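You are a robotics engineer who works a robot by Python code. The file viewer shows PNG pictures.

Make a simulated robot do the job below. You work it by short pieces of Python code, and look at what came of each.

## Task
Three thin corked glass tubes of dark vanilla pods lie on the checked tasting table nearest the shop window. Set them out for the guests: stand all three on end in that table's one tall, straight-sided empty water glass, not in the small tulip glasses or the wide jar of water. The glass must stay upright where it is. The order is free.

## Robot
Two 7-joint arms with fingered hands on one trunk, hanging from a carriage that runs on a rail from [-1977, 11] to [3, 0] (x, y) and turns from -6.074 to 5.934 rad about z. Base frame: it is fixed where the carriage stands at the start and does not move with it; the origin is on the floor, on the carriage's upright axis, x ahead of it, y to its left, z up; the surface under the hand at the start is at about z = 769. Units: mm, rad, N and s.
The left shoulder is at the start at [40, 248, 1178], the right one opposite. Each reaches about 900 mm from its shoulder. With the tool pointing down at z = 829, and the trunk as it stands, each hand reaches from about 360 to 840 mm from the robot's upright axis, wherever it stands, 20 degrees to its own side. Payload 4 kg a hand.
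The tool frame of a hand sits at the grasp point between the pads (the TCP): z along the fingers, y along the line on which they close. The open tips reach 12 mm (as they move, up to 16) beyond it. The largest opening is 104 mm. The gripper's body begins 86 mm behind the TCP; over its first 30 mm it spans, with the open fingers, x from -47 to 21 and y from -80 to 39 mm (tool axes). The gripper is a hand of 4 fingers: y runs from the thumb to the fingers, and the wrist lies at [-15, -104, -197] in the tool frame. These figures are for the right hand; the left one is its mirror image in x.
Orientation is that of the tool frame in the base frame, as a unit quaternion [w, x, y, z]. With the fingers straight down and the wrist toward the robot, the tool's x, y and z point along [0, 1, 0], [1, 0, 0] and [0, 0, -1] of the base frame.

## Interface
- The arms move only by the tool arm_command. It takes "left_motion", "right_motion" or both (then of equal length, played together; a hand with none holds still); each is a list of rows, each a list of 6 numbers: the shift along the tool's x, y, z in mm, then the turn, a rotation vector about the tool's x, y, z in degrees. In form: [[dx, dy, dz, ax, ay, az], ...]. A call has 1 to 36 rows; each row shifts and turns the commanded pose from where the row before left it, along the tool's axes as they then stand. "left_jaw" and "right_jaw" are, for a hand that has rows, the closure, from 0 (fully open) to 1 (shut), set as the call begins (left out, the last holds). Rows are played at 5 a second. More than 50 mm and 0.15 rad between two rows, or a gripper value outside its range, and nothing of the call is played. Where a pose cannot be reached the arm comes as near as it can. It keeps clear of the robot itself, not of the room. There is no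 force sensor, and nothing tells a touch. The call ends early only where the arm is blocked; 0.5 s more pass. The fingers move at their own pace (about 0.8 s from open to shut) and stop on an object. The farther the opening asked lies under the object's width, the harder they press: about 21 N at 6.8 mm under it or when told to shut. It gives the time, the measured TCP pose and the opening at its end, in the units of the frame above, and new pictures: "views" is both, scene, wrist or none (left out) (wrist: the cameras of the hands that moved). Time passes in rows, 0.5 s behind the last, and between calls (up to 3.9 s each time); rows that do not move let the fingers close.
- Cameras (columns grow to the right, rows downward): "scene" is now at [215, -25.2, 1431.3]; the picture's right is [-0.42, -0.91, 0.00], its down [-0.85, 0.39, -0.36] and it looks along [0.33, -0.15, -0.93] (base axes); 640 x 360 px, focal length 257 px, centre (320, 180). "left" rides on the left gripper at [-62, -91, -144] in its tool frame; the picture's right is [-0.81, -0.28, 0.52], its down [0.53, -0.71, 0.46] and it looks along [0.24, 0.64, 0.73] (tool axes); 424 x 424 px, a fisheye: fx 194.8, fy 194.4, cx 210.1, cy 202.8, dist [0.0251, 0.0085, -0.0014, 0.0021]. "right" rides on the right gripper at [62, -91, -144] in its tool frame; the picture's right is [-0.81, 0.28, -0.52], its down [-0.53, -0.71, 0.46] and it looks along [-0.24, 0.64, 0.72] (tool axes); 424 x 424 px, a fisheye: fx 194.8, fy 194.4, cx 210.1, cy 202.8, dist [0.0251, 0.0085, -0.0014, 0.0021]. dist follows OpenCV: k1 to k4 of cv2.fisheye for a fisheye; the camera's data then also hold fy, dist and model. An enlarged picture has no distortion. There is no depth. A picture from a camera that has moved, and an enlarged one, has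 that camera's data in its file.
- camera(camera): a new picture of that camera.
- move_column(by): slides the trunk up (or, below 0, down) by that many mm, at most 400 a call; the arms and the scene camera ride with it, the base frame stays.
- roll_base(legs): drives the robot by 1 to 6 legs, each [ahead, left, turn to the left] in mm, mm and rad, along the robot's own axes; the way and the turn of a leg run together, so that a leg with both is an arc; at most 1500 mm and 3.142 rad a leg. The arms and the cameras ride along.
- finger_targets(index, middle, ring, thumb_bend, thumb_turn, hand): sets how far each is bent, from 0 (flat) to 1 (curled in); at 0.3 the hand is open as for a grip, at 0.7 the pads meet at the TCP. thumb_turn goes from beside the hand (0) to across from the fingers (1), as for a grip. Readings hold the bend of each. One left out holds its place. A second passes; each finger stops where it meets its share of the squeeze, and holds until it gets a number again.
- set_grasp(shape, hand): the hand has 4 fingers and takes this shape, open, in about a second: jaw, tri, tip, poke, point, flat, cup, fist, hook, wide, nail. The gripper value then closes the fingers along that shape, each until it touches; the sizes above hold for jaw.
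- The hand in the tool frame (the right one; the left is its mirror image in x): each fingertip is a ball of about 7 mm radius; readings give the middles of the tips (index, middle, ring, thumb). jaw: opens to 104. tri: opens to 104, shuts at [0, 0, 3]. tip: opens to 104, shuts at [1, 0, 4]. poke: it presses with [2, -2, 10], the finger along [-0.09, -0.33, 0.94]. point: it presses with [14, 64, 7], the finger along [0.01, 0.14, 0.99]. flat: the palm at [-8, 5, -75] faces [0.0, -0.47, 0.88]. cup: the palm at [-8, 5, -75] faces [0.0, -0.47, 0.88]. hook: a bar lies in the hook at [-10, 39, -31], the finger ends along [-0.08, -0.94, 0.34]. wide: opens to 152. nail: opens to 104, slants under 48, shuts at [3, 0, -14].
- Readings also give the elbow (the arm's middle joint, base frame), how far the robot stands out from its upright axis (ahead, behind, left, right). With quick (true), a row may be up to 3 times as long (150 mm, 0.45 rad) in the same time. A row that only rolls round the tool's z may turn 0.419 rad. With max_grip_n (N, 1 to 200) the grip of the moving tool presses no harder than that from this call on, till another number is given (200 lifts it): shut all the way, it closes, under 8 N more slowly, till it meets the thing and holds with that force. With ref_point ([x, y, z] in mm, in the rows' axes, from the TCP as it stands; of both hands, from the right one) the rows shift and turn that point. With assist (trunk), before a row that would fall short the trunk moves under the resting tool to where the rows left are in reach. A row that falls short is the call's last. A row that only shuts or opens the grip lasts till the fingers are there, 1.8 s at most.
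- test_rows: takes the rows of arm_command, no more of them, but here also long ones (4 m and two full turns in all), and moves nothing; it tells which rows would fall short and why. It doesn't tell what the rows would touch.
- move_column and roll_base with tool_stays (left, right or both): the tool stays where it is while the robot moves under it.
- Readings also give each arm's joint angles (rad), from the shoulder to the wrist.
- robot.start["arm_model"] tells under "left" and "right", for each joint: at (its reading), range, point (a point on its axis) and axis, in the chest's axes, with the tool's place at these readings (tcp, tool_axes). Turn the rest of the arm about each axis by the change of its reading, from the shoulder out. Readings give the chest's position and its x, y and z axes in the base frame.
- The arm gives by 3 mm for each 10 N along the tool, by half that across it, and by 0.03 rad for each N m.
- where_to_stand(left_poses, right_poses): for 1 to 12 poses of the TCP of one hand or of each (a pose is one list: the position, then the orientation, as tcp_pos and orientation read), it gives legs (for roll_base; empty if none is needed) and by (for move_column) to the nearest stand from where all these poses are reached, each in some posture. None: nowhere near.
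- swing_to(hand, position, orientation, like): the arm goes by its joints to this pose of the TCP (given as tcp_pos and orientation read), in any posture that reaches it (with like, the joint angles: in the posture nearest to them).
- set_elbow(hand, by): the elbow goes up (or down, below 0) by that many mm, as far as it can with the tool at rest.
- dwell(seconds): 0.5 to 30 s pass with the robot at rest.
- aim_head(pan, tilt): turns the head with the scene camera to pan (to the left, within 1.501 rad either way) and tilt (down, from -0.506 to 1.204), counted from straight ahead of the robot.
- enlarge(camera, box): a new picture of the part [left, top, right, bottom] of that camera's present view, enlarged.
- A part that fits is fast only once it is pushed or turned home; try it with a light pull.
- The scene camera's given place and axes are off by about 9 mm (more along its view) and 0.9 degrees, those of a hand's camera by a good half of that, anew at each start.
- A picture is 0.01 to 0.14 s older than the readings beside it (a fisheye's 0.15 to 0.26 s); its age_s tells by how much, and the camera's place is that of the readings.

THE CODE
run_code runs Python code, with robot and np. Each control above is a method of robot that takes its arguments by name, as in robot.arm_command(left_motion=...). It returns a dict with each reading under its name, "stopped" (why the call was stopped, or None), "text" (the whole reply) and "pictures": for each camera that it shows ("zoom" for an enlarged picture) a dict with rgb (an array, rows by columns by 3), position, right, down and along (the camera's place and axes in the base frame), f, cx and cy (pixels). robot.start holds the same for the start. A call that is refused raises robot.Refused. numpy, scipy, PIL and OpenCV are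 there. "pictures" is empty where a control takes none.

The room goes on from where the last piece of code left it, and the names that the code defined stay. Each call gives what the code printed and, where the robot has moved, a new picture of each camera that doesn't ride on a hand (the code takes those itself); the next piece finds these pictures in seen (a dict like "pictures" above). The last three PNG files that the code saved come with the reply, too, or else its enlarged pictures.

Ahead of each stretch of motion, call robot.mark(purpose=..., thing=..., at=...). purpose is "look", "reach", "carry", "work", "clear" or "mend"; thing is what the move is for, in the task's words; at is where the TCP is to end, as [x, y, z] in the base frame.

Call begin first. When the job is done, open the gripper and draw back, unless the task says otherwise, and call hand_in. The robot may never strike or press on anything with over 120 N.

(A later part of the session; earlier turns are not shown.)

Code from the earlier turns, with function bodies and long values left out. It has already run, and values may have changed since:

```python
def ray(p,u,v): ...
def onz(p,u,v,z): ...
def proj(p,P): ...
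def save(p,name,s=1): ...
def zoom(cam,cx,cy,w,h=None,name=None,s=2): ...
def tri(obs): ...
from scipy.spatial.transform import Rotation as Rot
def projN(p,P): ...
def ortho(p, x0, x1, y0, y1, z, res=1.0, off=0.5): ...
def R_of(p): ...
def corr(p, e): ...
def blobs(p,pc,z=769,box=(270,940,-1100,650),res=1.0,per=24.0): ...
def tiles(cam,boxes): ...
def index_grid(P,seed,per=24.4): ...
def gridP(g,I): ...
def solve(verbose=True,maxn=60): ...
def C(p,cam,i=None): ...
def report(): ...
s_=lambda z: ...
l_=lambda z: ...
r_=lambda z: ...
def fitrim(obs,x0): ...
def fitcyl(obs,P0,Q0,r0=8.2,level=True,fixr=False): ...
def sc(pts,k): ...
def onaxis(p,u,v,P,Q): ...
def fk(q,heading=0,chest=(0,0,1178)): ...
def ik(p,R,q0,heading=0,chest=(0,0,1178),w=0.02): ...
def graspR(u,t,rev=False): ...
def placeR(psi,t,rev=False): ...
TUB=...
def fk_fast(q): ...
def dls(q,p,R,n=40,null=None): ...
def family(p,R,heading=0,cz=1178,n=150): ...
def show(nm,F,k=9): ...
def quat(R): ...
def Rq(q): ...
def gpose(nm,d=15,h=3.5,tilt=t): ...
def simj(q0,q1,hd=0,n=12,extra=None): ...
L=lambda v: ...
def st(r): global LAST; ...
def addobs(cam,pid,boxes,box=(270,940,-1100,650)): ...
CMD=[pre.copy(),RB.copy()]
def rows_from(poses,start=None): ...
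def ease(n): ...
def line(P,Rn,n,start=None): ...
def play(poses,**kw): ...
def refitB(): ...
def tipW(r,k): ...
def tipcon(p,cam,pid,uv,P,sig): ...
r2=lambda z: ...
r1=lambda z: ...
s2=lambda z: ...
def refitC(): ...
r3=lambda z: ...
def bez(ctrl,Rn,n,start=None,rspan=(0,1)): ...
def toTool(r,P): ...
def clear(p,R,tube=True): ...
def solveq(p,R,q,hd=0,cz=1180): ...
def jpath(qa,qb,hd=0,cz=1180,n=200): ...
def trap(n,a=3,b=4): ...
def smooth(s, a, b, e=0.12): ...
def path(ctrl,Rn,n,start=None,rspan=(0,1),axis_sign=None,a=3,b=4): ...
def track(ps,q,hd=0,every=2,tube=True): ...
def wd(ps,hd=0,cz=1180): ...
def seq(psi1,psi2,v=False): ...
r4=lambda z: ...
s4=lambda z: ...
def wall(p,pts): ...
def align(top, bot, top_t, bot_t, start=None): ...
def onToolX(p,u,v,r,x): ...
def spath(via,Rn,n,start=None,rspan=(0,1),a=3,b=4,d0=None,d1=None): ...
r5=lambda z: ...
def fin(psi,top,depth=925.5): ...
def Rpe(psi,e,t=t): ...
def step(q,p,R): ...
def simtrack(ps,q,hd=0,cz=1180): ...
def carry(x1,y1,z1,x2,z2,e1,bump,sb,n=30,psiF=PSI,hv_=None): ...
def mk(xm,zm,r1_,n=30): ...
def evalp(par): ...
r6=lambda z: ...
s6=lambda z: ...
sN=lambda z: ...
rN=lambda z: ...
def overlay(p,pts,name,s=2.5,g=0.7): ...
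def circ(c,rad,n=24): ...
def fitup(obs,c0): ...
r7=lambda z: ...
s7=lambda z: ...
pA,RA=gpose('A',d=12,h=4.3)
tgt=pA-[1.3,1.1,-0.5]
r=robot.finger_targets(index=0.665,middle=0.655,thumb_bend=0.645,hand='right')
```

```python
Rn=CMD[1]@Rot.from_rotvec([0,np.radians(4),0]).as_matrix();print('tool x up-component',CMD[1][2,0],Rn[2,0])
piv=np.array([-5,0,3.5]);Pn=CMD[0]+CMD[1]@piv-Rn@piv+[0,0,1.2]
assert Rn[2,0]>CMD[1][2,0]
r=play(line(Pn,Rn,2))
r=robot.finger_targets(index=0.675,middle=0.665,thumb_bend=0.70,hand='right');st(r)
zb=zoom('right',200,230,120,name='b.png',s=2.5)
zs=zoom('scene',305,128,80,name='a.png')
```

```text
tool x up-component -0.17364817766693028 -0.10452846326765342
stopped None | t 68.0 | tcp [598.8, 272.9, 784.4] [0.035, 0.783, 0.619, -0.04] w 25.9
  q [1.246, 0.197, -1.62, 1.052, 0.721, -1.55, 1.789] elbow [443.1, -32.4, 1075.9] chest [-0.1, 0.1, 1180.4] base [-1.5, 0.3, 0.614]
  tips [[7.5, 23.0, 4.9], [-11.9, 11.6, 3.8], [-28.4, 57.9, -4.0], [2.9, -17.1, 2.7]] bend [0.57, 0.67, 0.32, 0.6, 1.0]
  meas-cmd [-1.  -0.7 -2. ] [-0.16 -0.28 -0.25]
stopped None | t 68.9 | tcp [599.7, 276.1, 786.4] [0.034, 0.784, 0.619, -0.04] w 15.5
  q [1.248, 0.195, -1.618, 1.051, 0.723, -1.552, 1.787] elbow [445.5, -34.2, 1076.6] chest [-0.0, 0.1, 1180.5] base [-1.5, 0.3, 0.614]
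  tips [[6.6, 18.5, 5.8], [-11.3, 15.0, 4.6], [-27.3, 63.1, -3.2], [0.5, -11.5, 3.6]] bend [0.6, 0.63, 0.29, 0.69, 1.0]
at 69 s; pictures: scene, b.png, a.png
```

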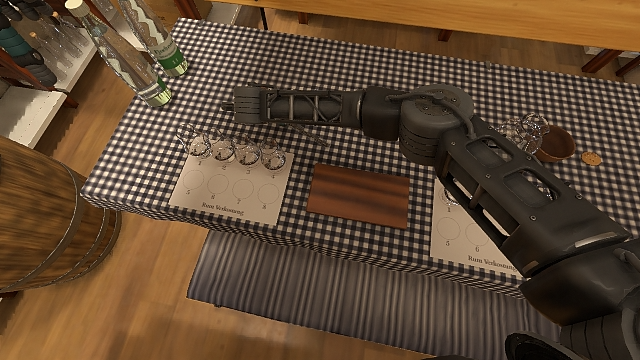

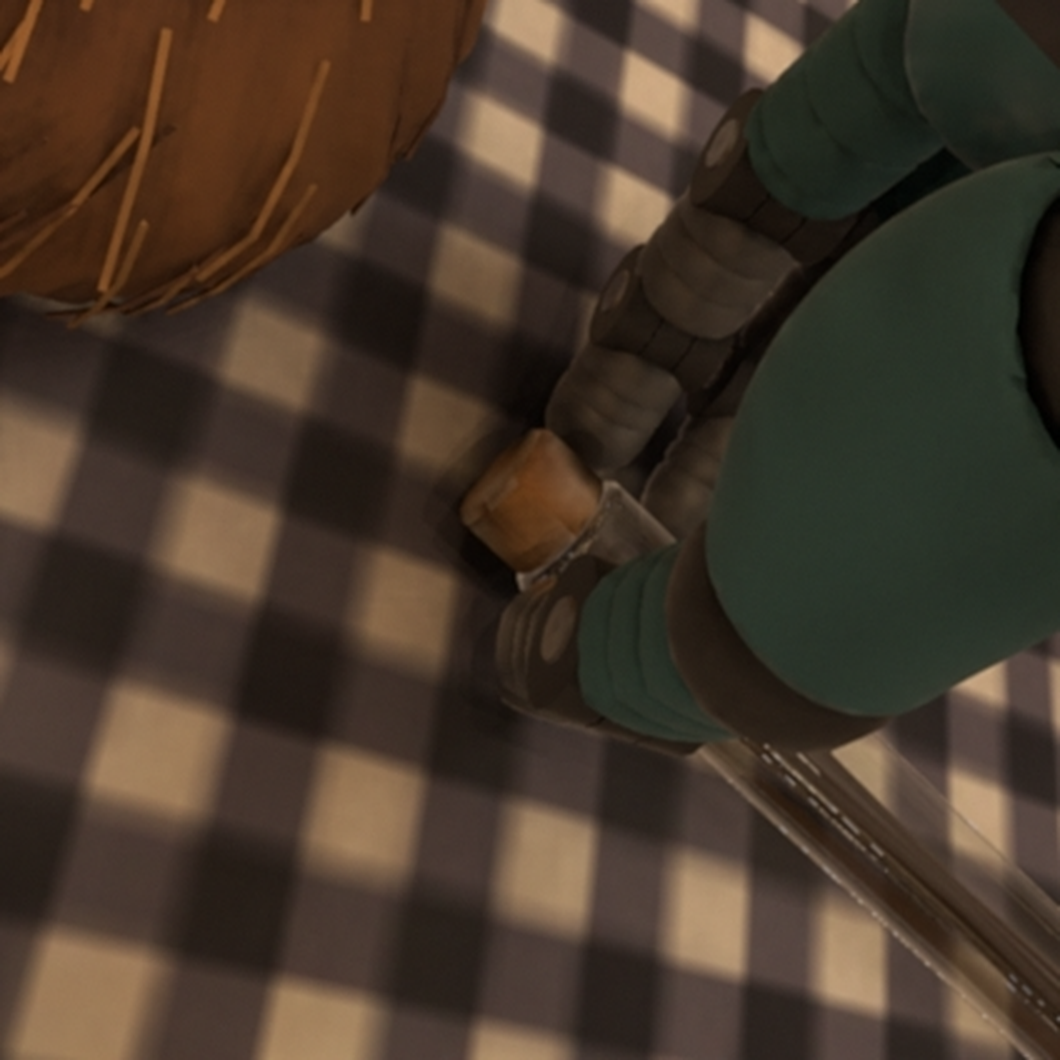

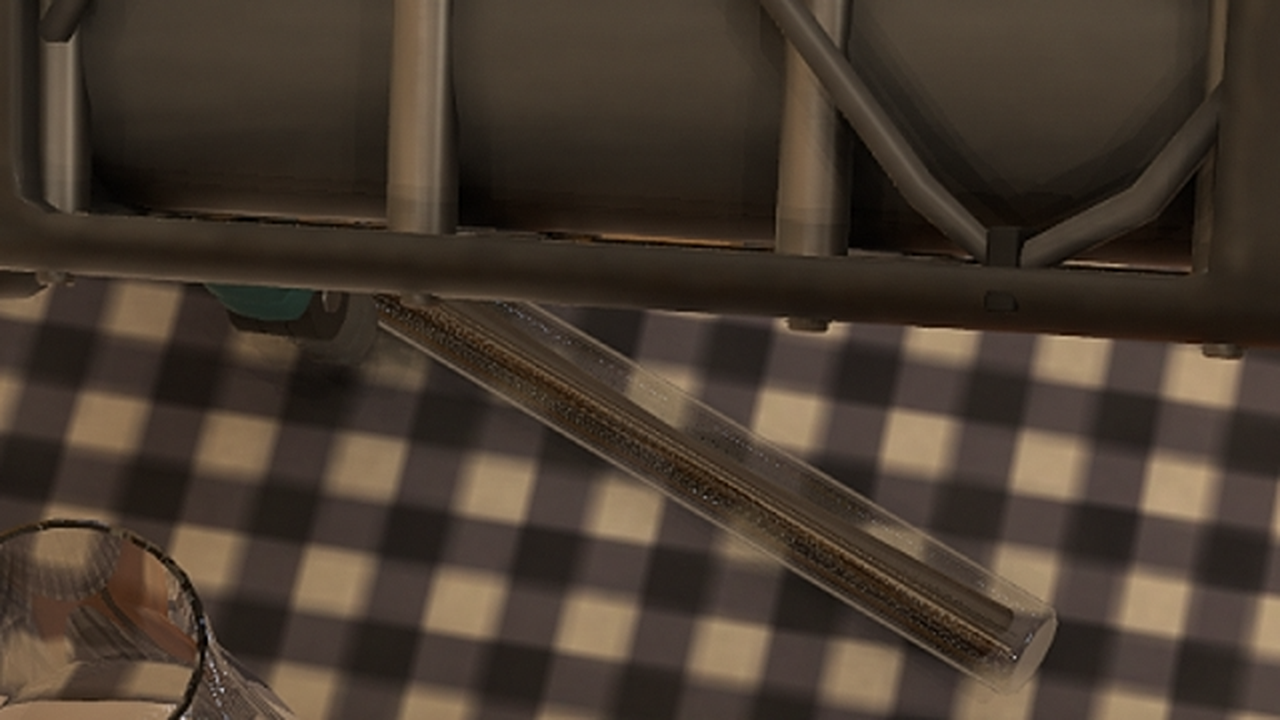

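```python
robot.mark(purpose='carry',thing='third vanilla tube to the tall glass',at=[386.,-632.,926.])
P=CMD[0].copy()
r=play([(P+[0,0,z_],CMD[1]) for z_ in (1,4,9,15,21,25)])
zb=zoom('right',215,250,150,name='b.png',s=2.5)
zs=zoom('scene',305,128,80,name='a.png')
```

```text
stopped None | t 70.6 | tcp [600.1, 274.3, 808.5] [0.034, 0.784, 0.619, -0.04] w 15.9
  q [1.276, 0.22, -1.595, 1.101, 0.731, -1.597, 1.778] elbow [450.2, -37.6, 1085.9] chest [-0.1, -0.0, 1180.5] base [-1.5, 0.3, 0.614]
  tips [[7.7, 15.9, 5.2], [-10.5, 13.0, 4.2], [-27.2, 63.5, -4.0], [-3.1, -12.9, 3.9]] bend [0.62, 0.66, 0.27, 0.69, 1.0]
  meas-cmd [ 0.3  0.7 -2.9] [-0.06 -0.21 -0.32]
at 71 s; pictures: scene, b.png, a.png
```

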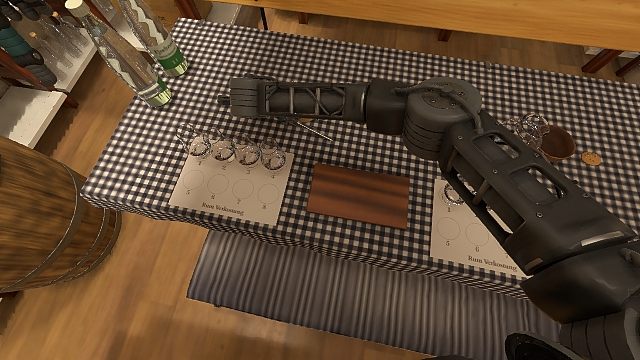

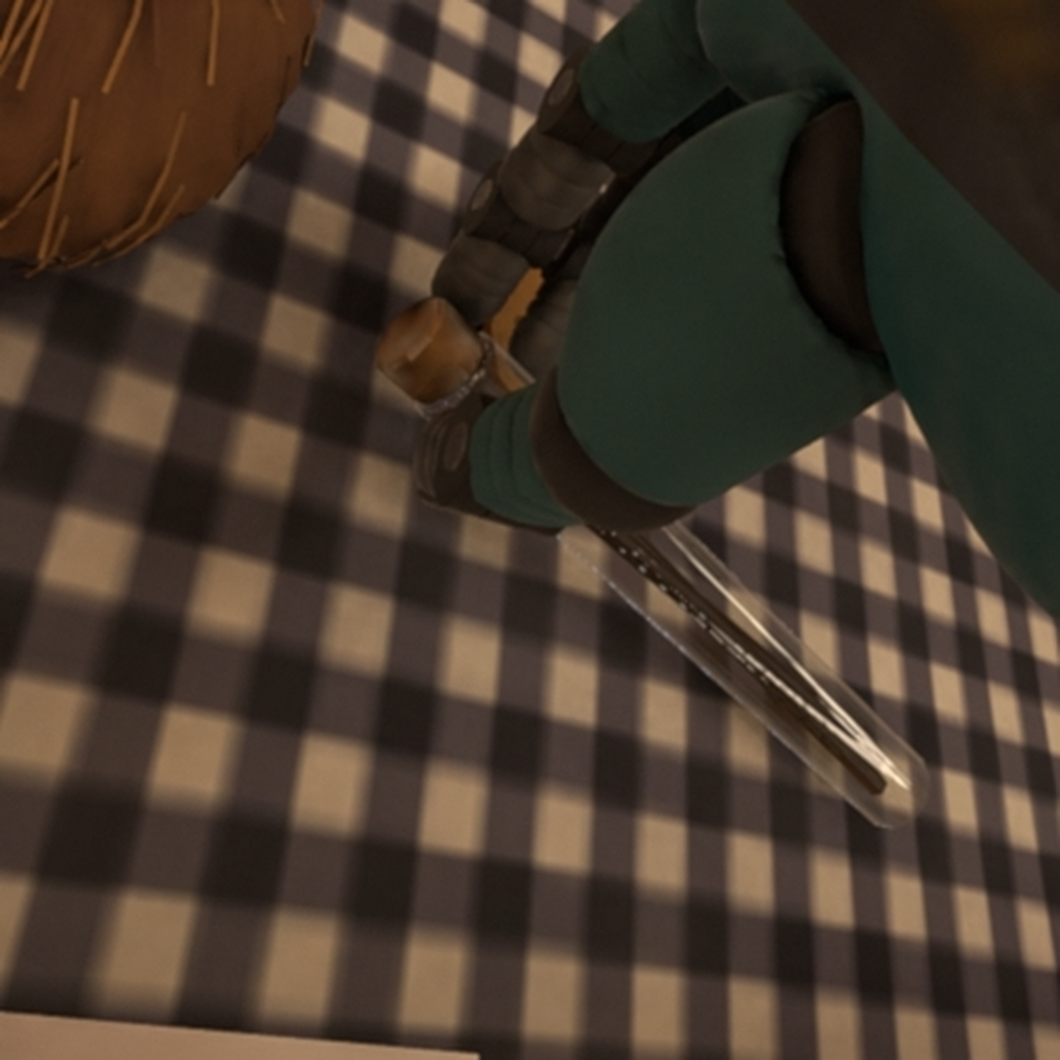

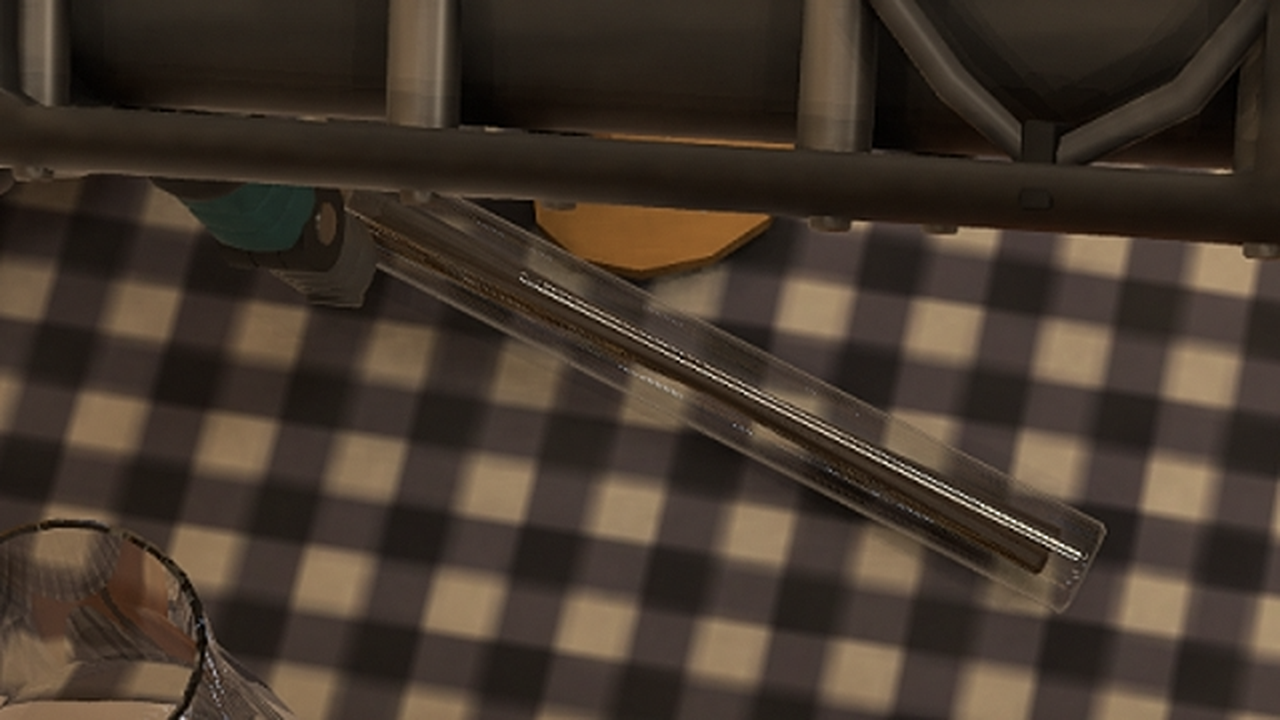

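```python
r=LAST
rA=lambda z:C(z,'right','right7')
f=fitcyl([(s7(zs),sc([(460,197),(800,365),(1104,523),(378,265),(700,428),(1058,612)],2)),(rA(zb),sc([(680,525),(915,755),(500,345),(560,545),(875,824)],2.5))],[603,286,802],[545,137,790],level=False)
print(f[0].round(1),f[1].round(1),round(f[2],2),np.round(f[3],1))
e=[onaxis(rA(zb),404/2.5,332/2.5,*f[:2]),onaxis(s7(zs),1081/2,567/2,*f[:2]),onaxis(rA(zb),895/2.5,790/2.5,*f[:2])];print(np.round(e,1))
print('in tool',[toTool(r,x).round(1) for x in e])
```

```text
[606.6 285.1 795.7] [567.9 130.6 758.5] 9.19 [-0.6  0.3 -0.2 -0.3 -0.4 -0.1 -0.   0.3  0.3  0.5  0.4]
[[606.2 283.6 795.4]
 [569.1 135.5 759.7]
 [560.8 102.6 751.7]]
in tool [array([11.8,  3.7, 12. ]), array([-136.3,    1.8,   63.5]), array([-169.2,    1.4,   74.9])]
at 71 s; pictures: none, as the robot has not moved
```

```python
B3,_=tri([(s7(zs),1081/2,567/2),(rA(zb),895/2.5,790/2.5)]);print(B3,_,toTool(r,B3).round(1))
o,d=ray(rA(zb),404/2.5,332/2.5)
for s in np.arange(165,205,4):
    X=o+d*s;print(X.round(1),np.linalg.norm(X-B3).round(1),toTool(r,X).round(1))
```

```text
[557.4 135.  776.6] [1.9, 1.9] [-141.3   -9.4   46.9]
[592.  298.  820.1] 172.3 [ 19.9 -13.3 -13.8]
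[593.8 296.3 816.9] 170.2 [ 18.9 -11.2 -10.5]
[595.5 294.5 813.8] 168.1 [17.9 -9.1 -7.3]
[597.2 292.7 810.7] 166.2 [16.9 -7.  -4. ]
[599.  290.9 807.6] 164.3 [15.9 -4.9 -0.8]
[600.7 289.1 804.4] 162.5 [14.9 -2.8  2.5]
[602.5 287.3 801.3] 160.8 [13.9 -0.7  5.8]
[604.2 285.5 798.2] 159.1 [12.9  1.4  9. ]
[605.9 283.7 795.1] 157.5 [11.9  3.4 12.3]
[607.7 282.  791.9] 156.1 [10.9  5.5 15.5]
at 71 s; pictures: none, as the robot has not moved
```

```python
robot.mark(purpose='mend',thing='grip on the third vanilla tube',at=[600.,274.,783.])
P=CMD[0].copy()
r=play([(P-[0,0,z_],CMD[1]) for z_ in (5,12,18,21.5,23)])
print(r['right_shape'])
zb=zoom('right',215,250,150,name='b.png',s=2.5)
zs=zoom('scene',305,128,80,name='a.png')
```

```text
stopped None | t 71.9 | tcp [601.5, 274.0, 787.3] [0.035, 0.784, 0.619, -0.04] w 14.8
  q [1.271, 0.204, -1.641, 1.065, 0.75, -1.553, 1.794] elbow [450.5, -31.6, 1076.3] chest [-0.5, -0.6, 1175.8] base [-1.5, 0.3, 0.614]
  tips [[7.7, 15.9, 5.2], [-10.5, 13.0, 4.2], [-27.2, 63.5, -4.0], [-2.9, -11.7, 3.0]] bend [0.62, 0.65, 0.27, 0.68, 1.0]
  meas-cmd [ 1.7  0.4 -1.1] [-0.15 -0.28 -0.32]
fingers
at 72 s; pictures: scene, b.png, a.png
```

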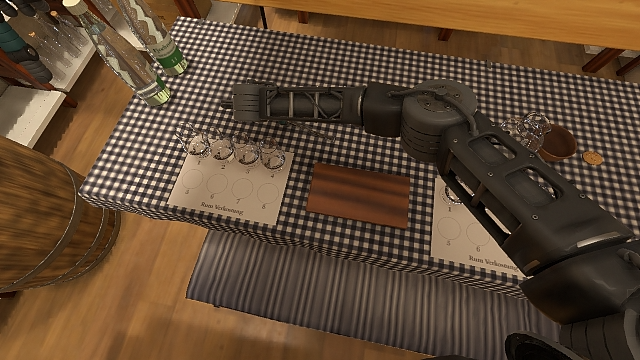

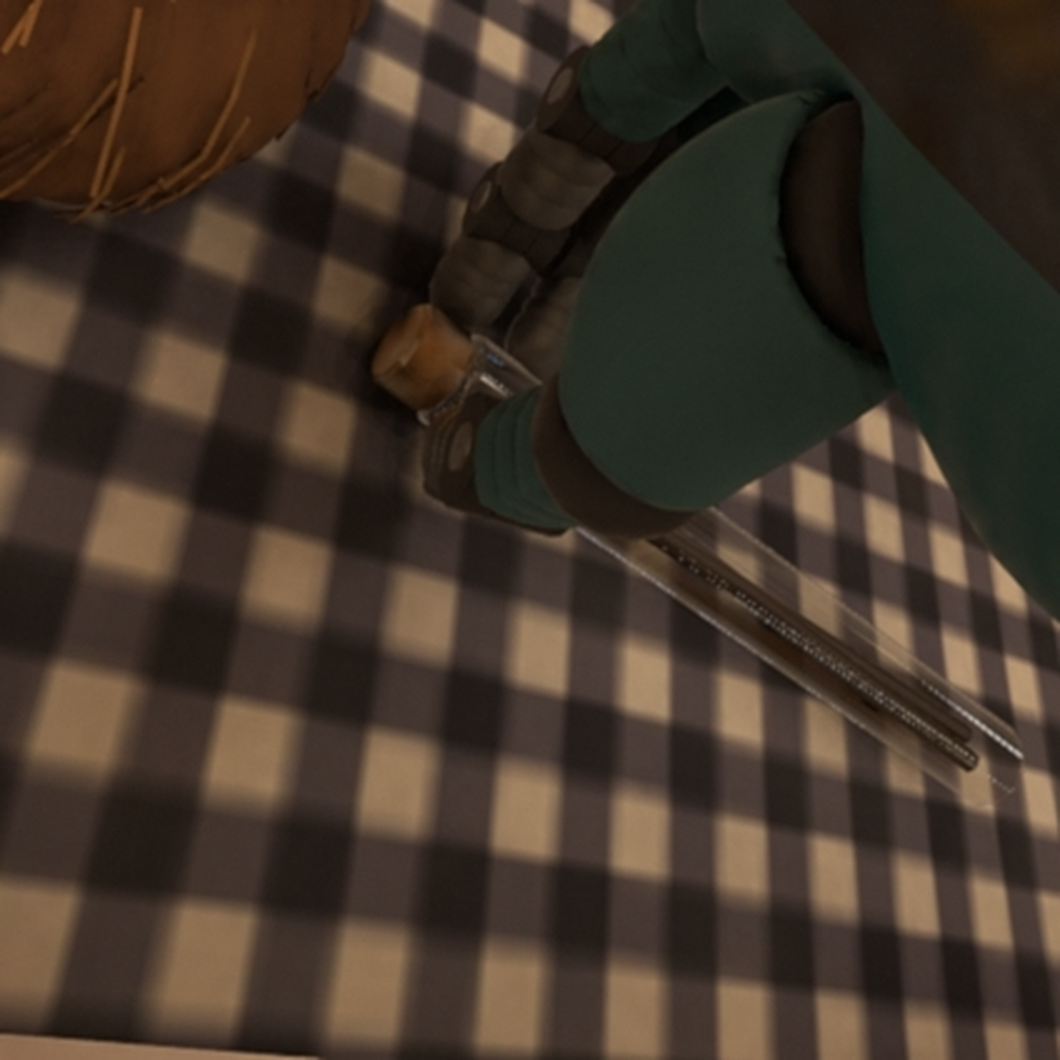

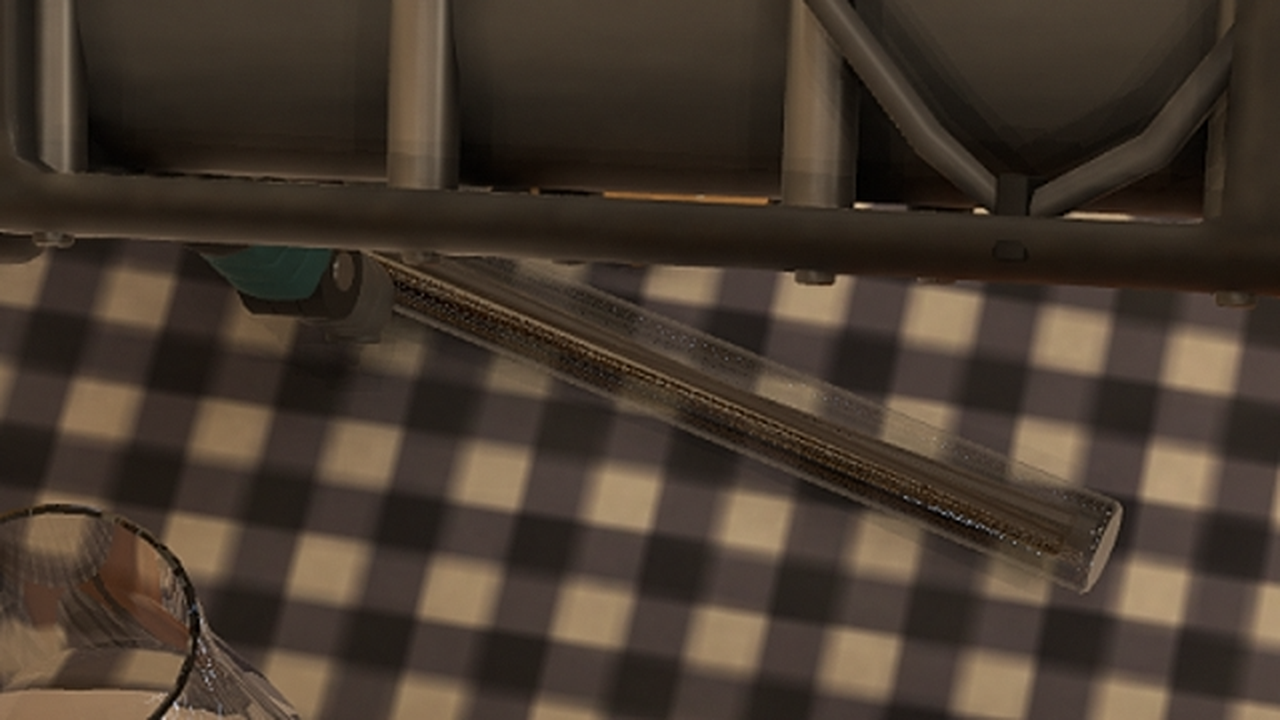

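```python
for z_ in (776,778,780):print(z_,onz(rA(zb),398/2.5,338/2.5,z_).round(1),onz(rA(zb),1000/2.5,775/2.5,z_).round(1),onz(s7(zs),1103/2,545/2,z_).round(1))
print(onToolX(rA(zb),398/2.5,338/2.5,r,13.7).round(1))
r=play([(CMD[0]-[0,0,1.5],CMD[1])]*2,right_jaw=0.62);print(r['right_shape'])
zb=zoom('right',215,250,150,name='b.png',s=2.5)
zs=zoom('scene',305,128,80,name='a.png')
```

```text
776 [605.2 285.1 776. ] [560.7 128.  776. ] [562.5 131.3 776. ]
778 [604.1 286.2 778. ] [560.2 131.2 778. ] [561.4 131.2 778. ]
780 [603.  287.4 780. ] [559.7 134.4 780. ] [560.2 131.1 780. ]
[13.7 -1.   6.9]
stopped None | t 72.7 | tcp [601.2, 273.5, 784.9] [0.035, 0.784, 0.619, -0.041] w 33.6
  q [1.267, 0.201, -1.642, 1.059, 0.749, -1.55, 1.796] elbow [449.1, -31.2, 1079.1] chest [-0.7, -0.7, 1175.8] base [-1.5, 0.3, 0.614]
  tips [[7.5, 26.4, 4.4], [-9.7, 24.4, 4.1], [-28.0, 28.8, -4.5], [-2.0, -24.3, 3.6]] bend [0.55, 0.57, 0.55, 0.59, 1.0]
  meas-cmd [ 1.4 -0.1 -2. ] [-0.22 -0.19 -0.32]
tri
at 73 s; pictures: scene, b.png, a.png
```

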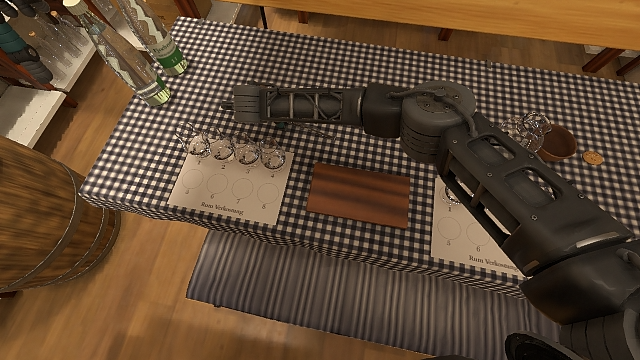

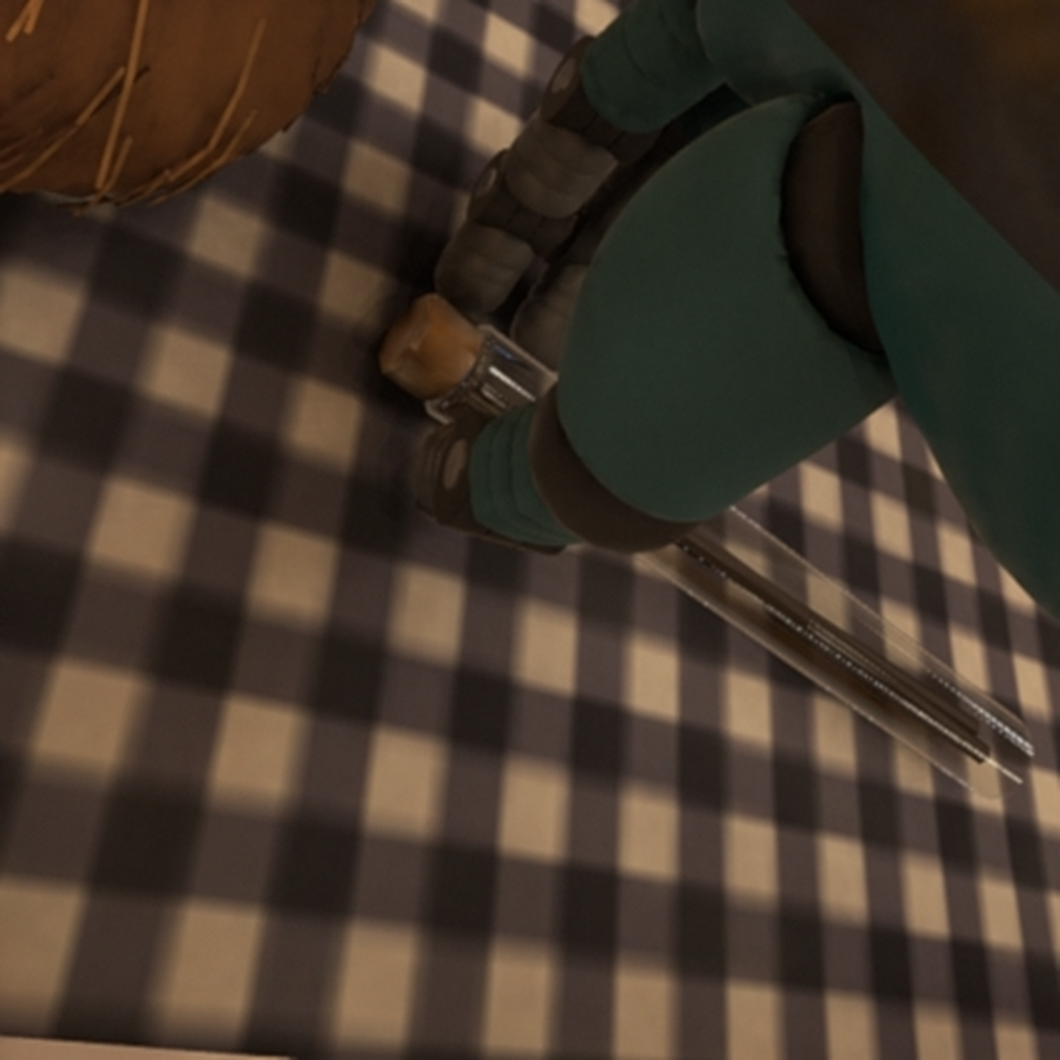

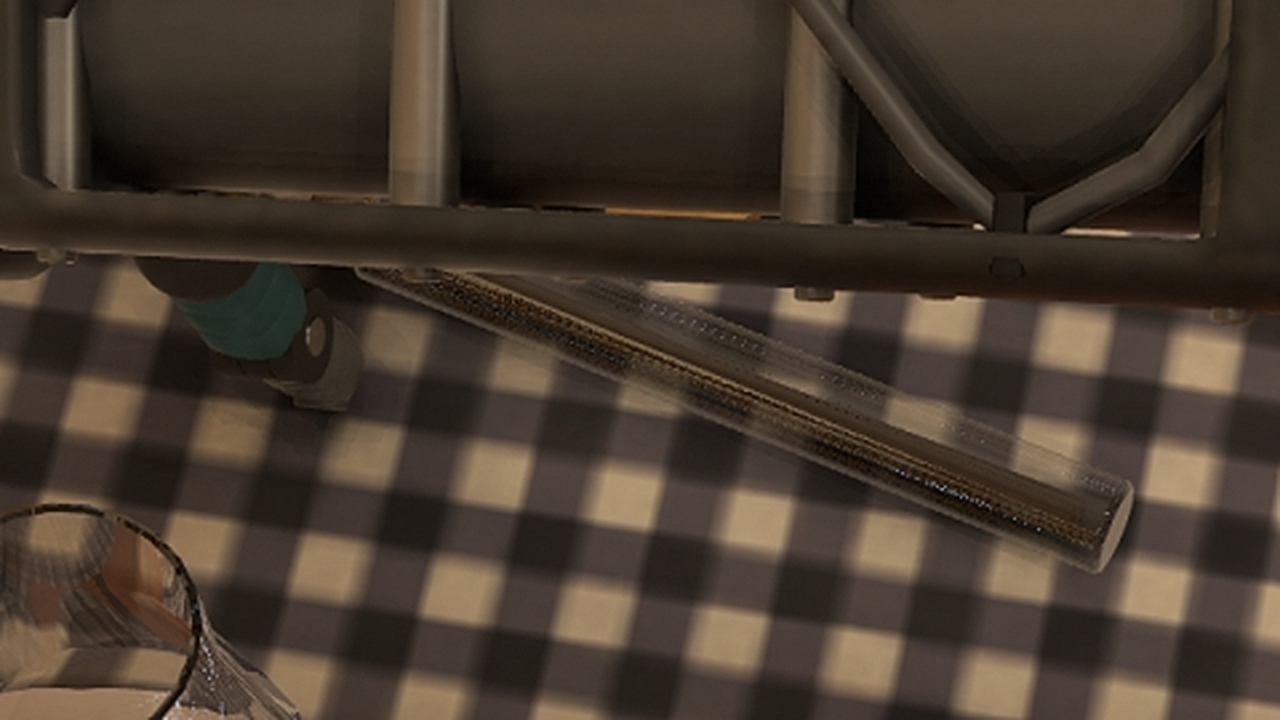

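```python
Rn=graspR(np.array([604.8-564.5,285.8-130.5,0]),np.radians(9))
Pn=np.array([601.3,273.3,782.6])-[1.2,0.2,-1.4]
r=play(line(Pn,Rn,2))
zb=zoom('right',200,230,120,name='b.png',s=2.5)
zs=zoom('scene',305,128,80,name='a.png')
```

```text
stopped None | t 73.7 | tcp [601.3, 272.5, 783.3] [0.05, 0.79, 0.609, -0.061] w 40.1
  q [1.265, 0.148, -1.642, 0.972, 0.764, -1.576, 1.758] elbow [439.8, -17.2, 1076.2] chest [-0.4, -0.7, 1175.9] base [-1.5, 0.3, 0.614]
  tips [[9.1, 26.4, 4.2], [-7.9, 27.5, 4.7], [-25.2, -6.3, -54.5], [0.1, -28.0, 3.5]] bend [0.55, 0.55, 0.95, 0.54, 1.0]
  meas-cmd [ 1.2 -0.6 -0.7] [-0.1  -0.25 -0.18]
at 74 s; pictures: scene, b.png, a.png
```

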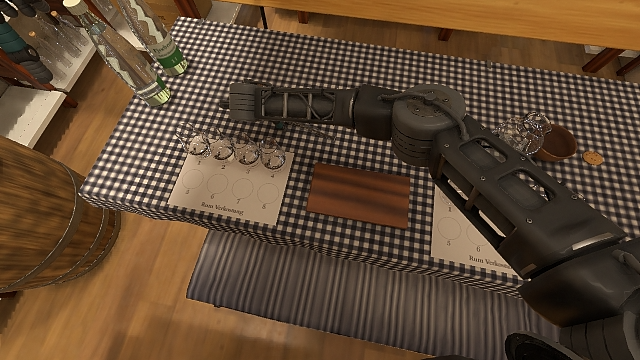

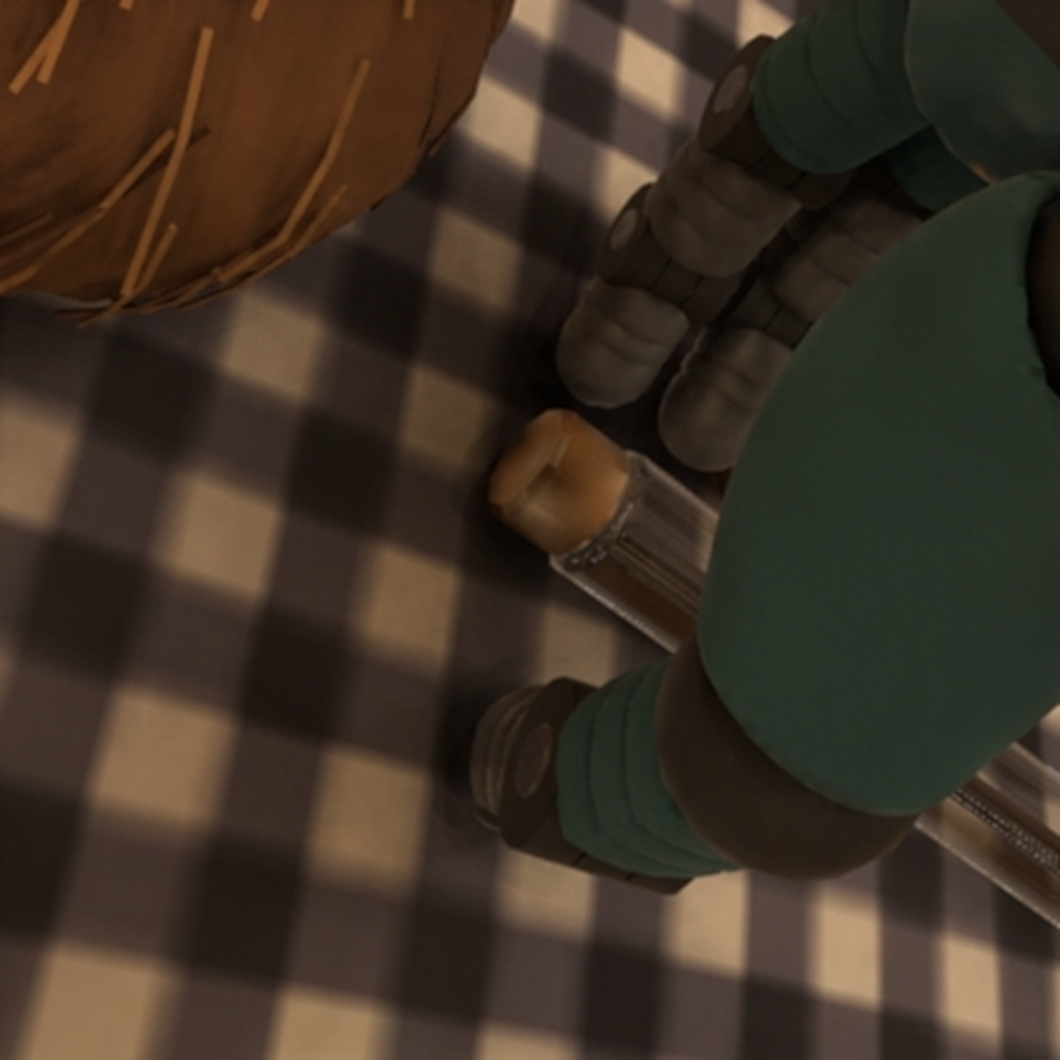

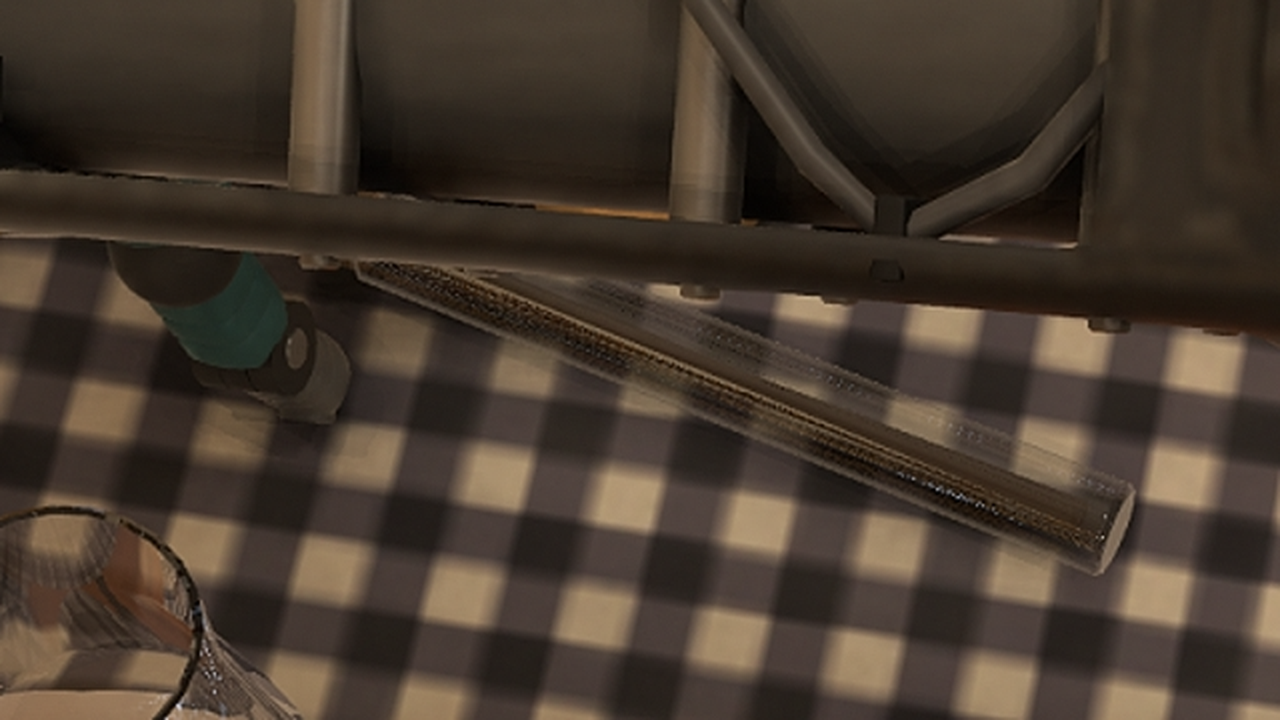

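```python
r=play([(CMD[0]+CMD[1][:,1]*4.0-[0,0,0.6],CMD[1])])
r=robot.arm_command(right_motion=[[0]*6],right_jaw=1.0,max_grip_n=10);st(r)
zb=zoom('right',200,230,120,name='b.png',s=2.5)
zs=zoom('scene',305,128,80,name='a.png')
```

```text
stopped None | t 74.3 | tcp [605.8, 272.7, 783.0] [0.05, 0.789, 0.609, -0.059] w 39.8
  q [1.265, 0.15, -1.641, 0.963, 0.763, -1.567, 1.749] elbow [439.6, -18.2, 1076.0] chest [-0.6, -0.6, 1175.8] base [-1.5, 0.3, 0.614]
  tips [[8.0, 24.7, 4.7], [-7.9, 27.5, 4.7], [-25.2, -6.3, -54.5], [0.1, -28.0, 3.5]] bend [0.56, 0.55, 0.95, 0.54, 1.0]
  meas-cmd [ 1.8  0.6 -0.4] [ 0.03 -0.42 -0.09]
stopped None | t 75.8 | tcp [606.6, 273.1, 783.1] [0.05, 0.79, 0.609, -0.058] w 13.1
  q [1.265, 0.15, -1.641, 0.96, 0.761, -1.566, 1.749] elbow [440.1, -19.3, 1077.9] chest [-0.2, -0.5, 1175.8] base [-1.5, 0.3, 0.614]
  tips [[9.5, 13.0, 3.3], [-9.1, 12.5, 3.5], [-25.1, -6.8, -57.1], [0.3, -15.0, 3.1]] bend [0.65, 0.66, 0.96, 0.64, 1.0]
at 76 s; pictures: scene, b.png, a.png
```

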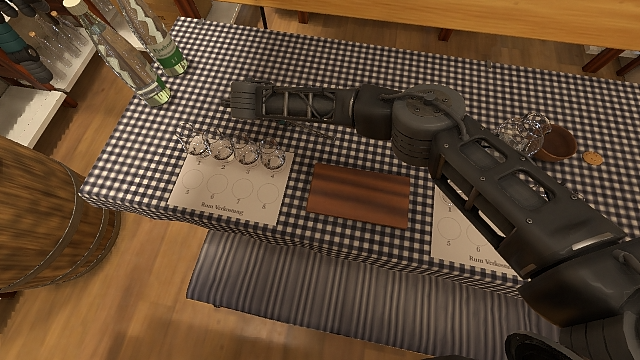

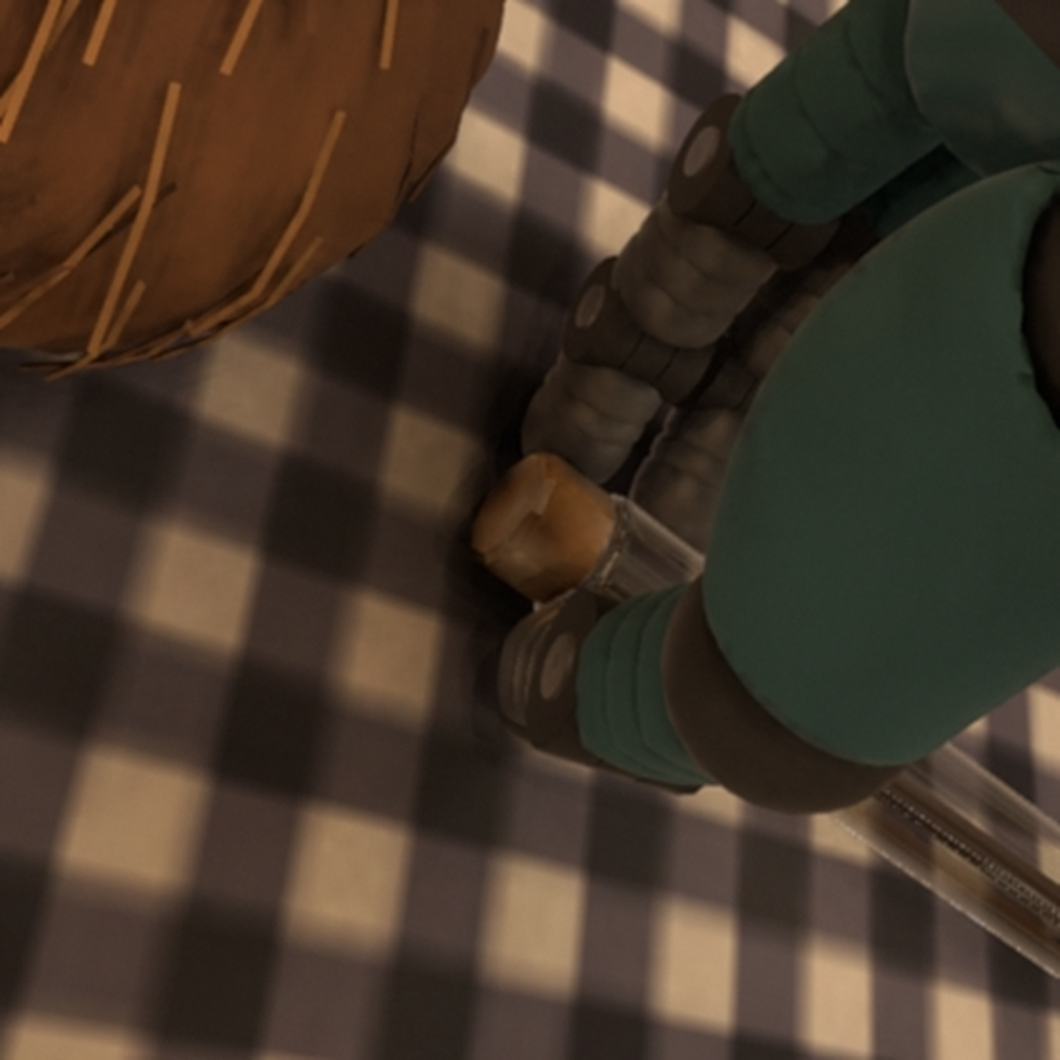

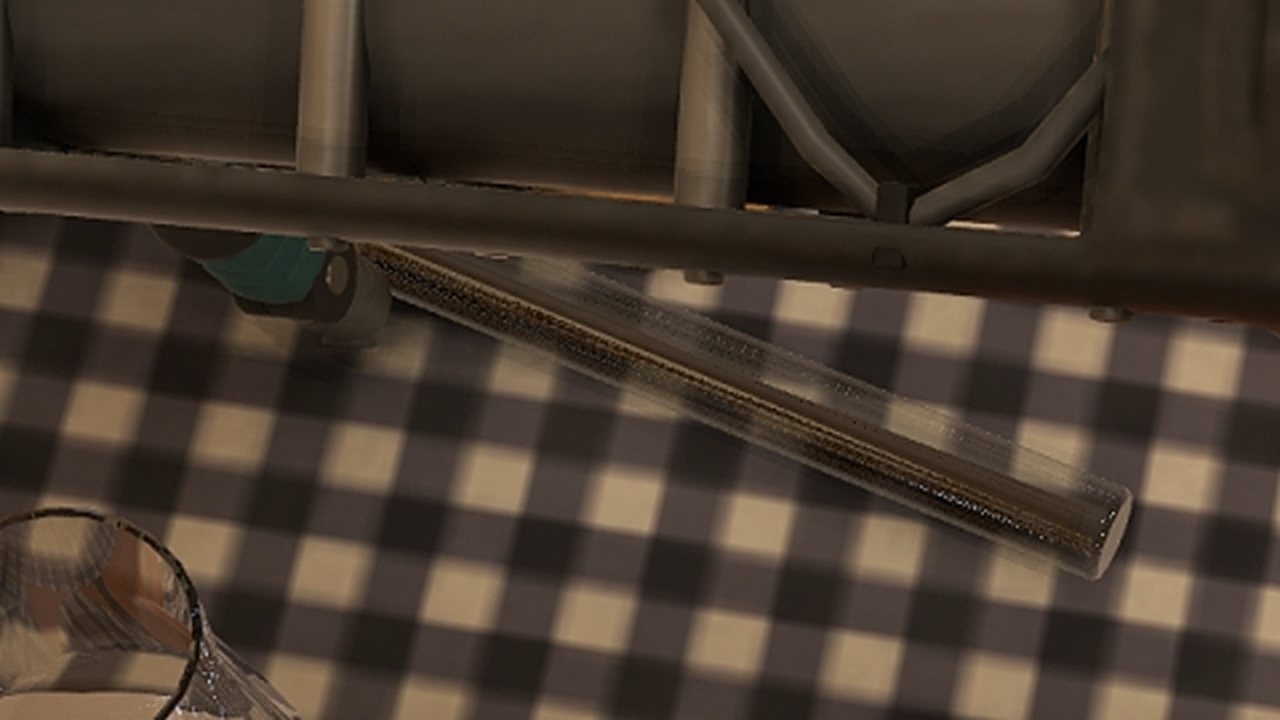

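```python
r=robot.finger_targets(ring=0.25,hand='right');st(r)
robot.mark(purpose='carry',thing='third vanilla tube to the tall glass',at=[386.,-632.,926.])
P=CMD[0].copy()
r=play([(P+[0,0,z_],CMD[1]) for z_ in (3,9,17,24,28)])
zb=zoom('right',215,250,150,name='b.png',s=2.5)
zs=zoom('scene',305,128,80,name='a.png')
```

```text
stopped None | t 77.1 | tcp [606.4, 273.0, 782.8] [0.05, 0.79, 0.609, -0.058] w 14.4
  q [1.265, 0.15, -1.641, 0.96, 0.761, -1.566, 1.749] elbow [440.6, -17.5, 1075.4] chest [-0.2, -0.6, 1175.8] base [-1.5, 0.3, 0.614]
  tips [[9.5, 13.0, 3.3], [-8.3, 12.3, 3.6], [-27.1, -6.1, -46.3], [0.3, -15.0, 3.1]] bend [0.66, 0.66, 0.9, 0.64, 1.0]
stopped None | t 78.6 | tcp [605.7, 273.1, 808.9] [0.048, 0.789, 0.61, -0.06] w 14.4
  q [1.299, 0.176, -1.614, 1.018, 0.771, -1.618, 1.738] elbow [447.8, -24.0, 1086.3] chest [-0.7, -0.7, 1175.8] base [-1.5, 0.3, 0.614]
  tips [[9.5, 13.0, 3.3], [-8.3, 12.3, 3.6], [-26.4, -0.6, -34.8], [0.3, -15.0, 3.1]] bend [0.66, 0.66, 0.83, 0.64, 1.0]
  meas-cmd [ 1.7  1.  -2.5] [ 0.15 -0.19 -0.02]
at 79 s; pictures: scene, b.png, a.png
```

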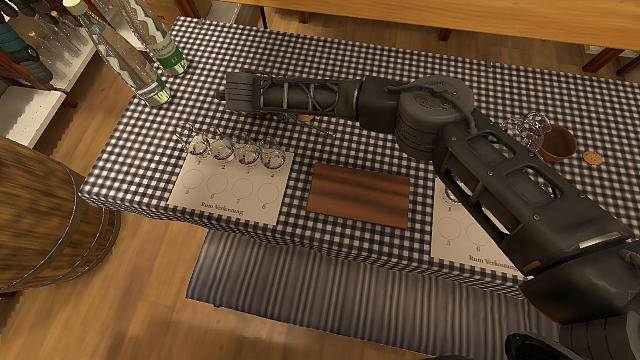

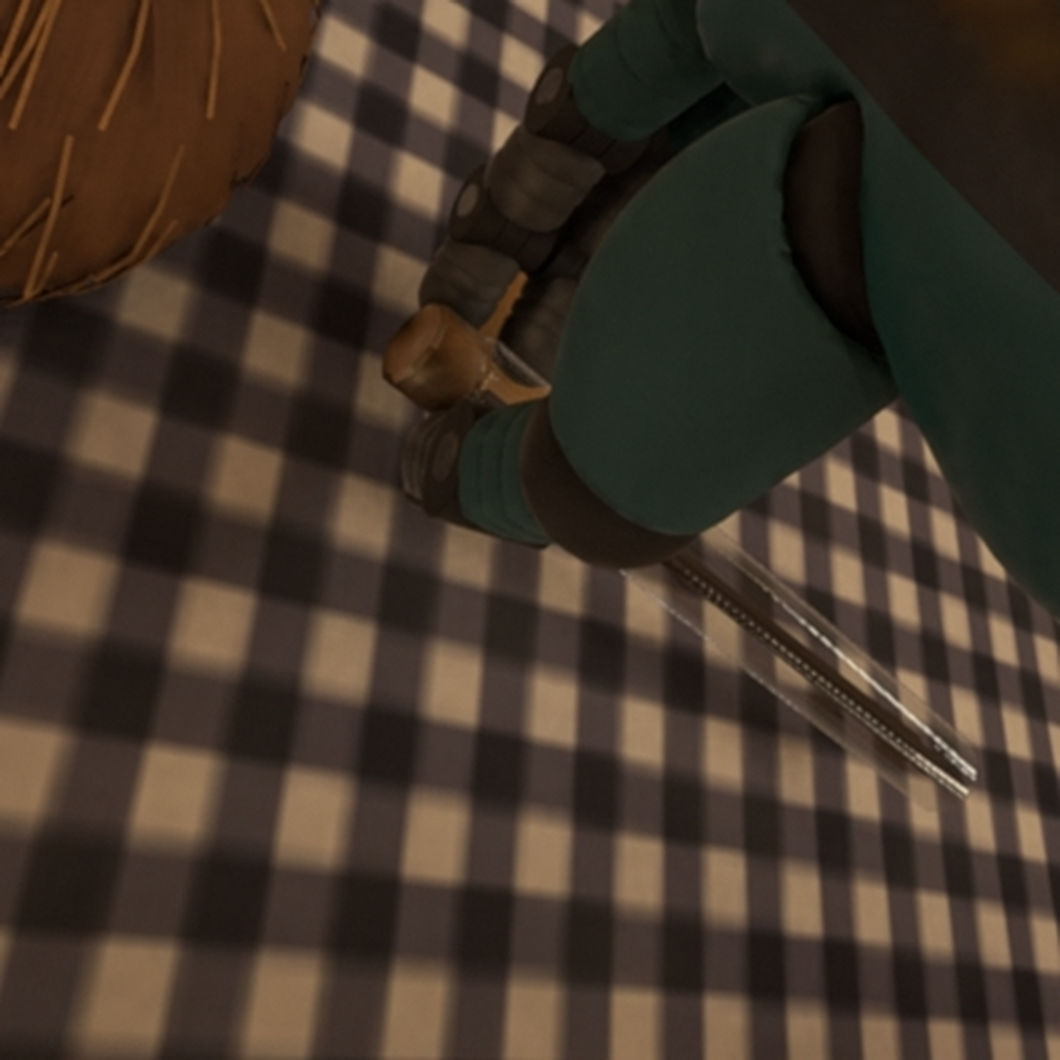

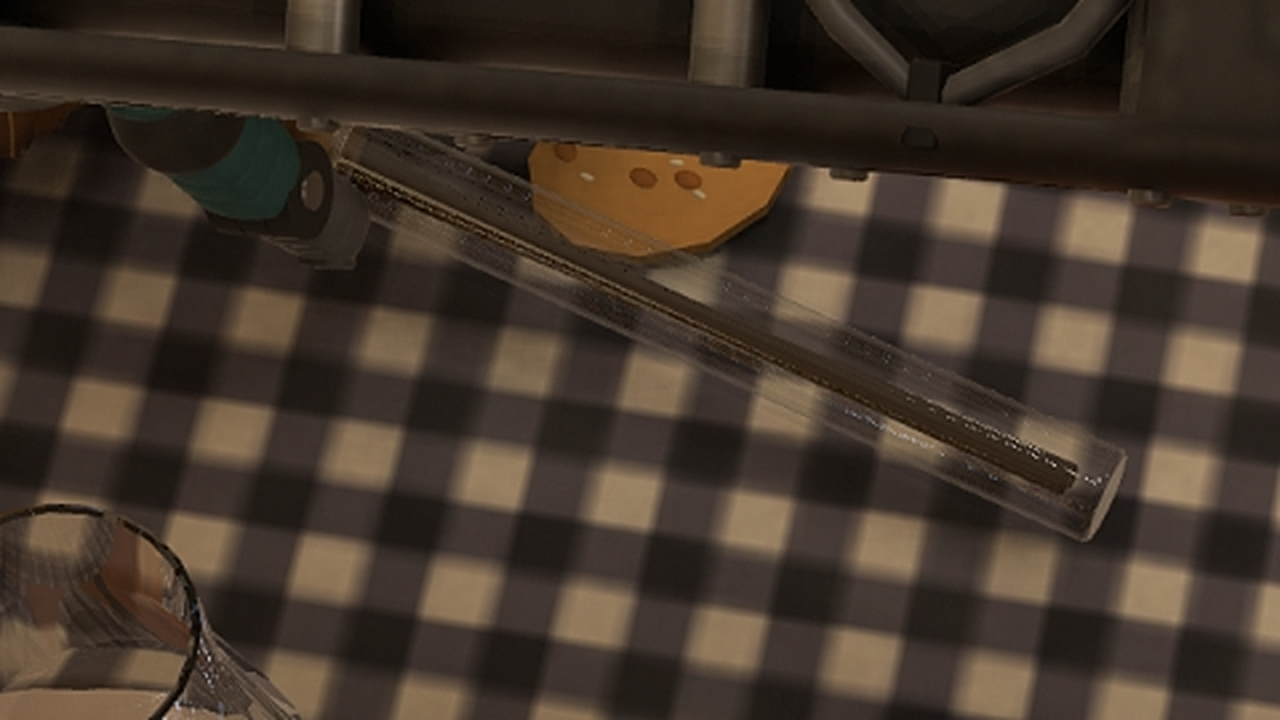

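```python
B3,_=tri([(s7(zs),1105/2,497/2),(rA(zb),948/2.5,778/2.5)]);print(B3,_,toTool(r,B3).round(1))
print(onToolX(rA(zb),412/2.5,338/2.5,r,13.0).round(1))
zb6=zb
```

```text
[560.6 131.3 795.7] [0.3, 0.3] [-144.8   -8.    35.8]
[13.  -2.6  2. ]
at 79 s; pictures: none, as the robot has not moved
```

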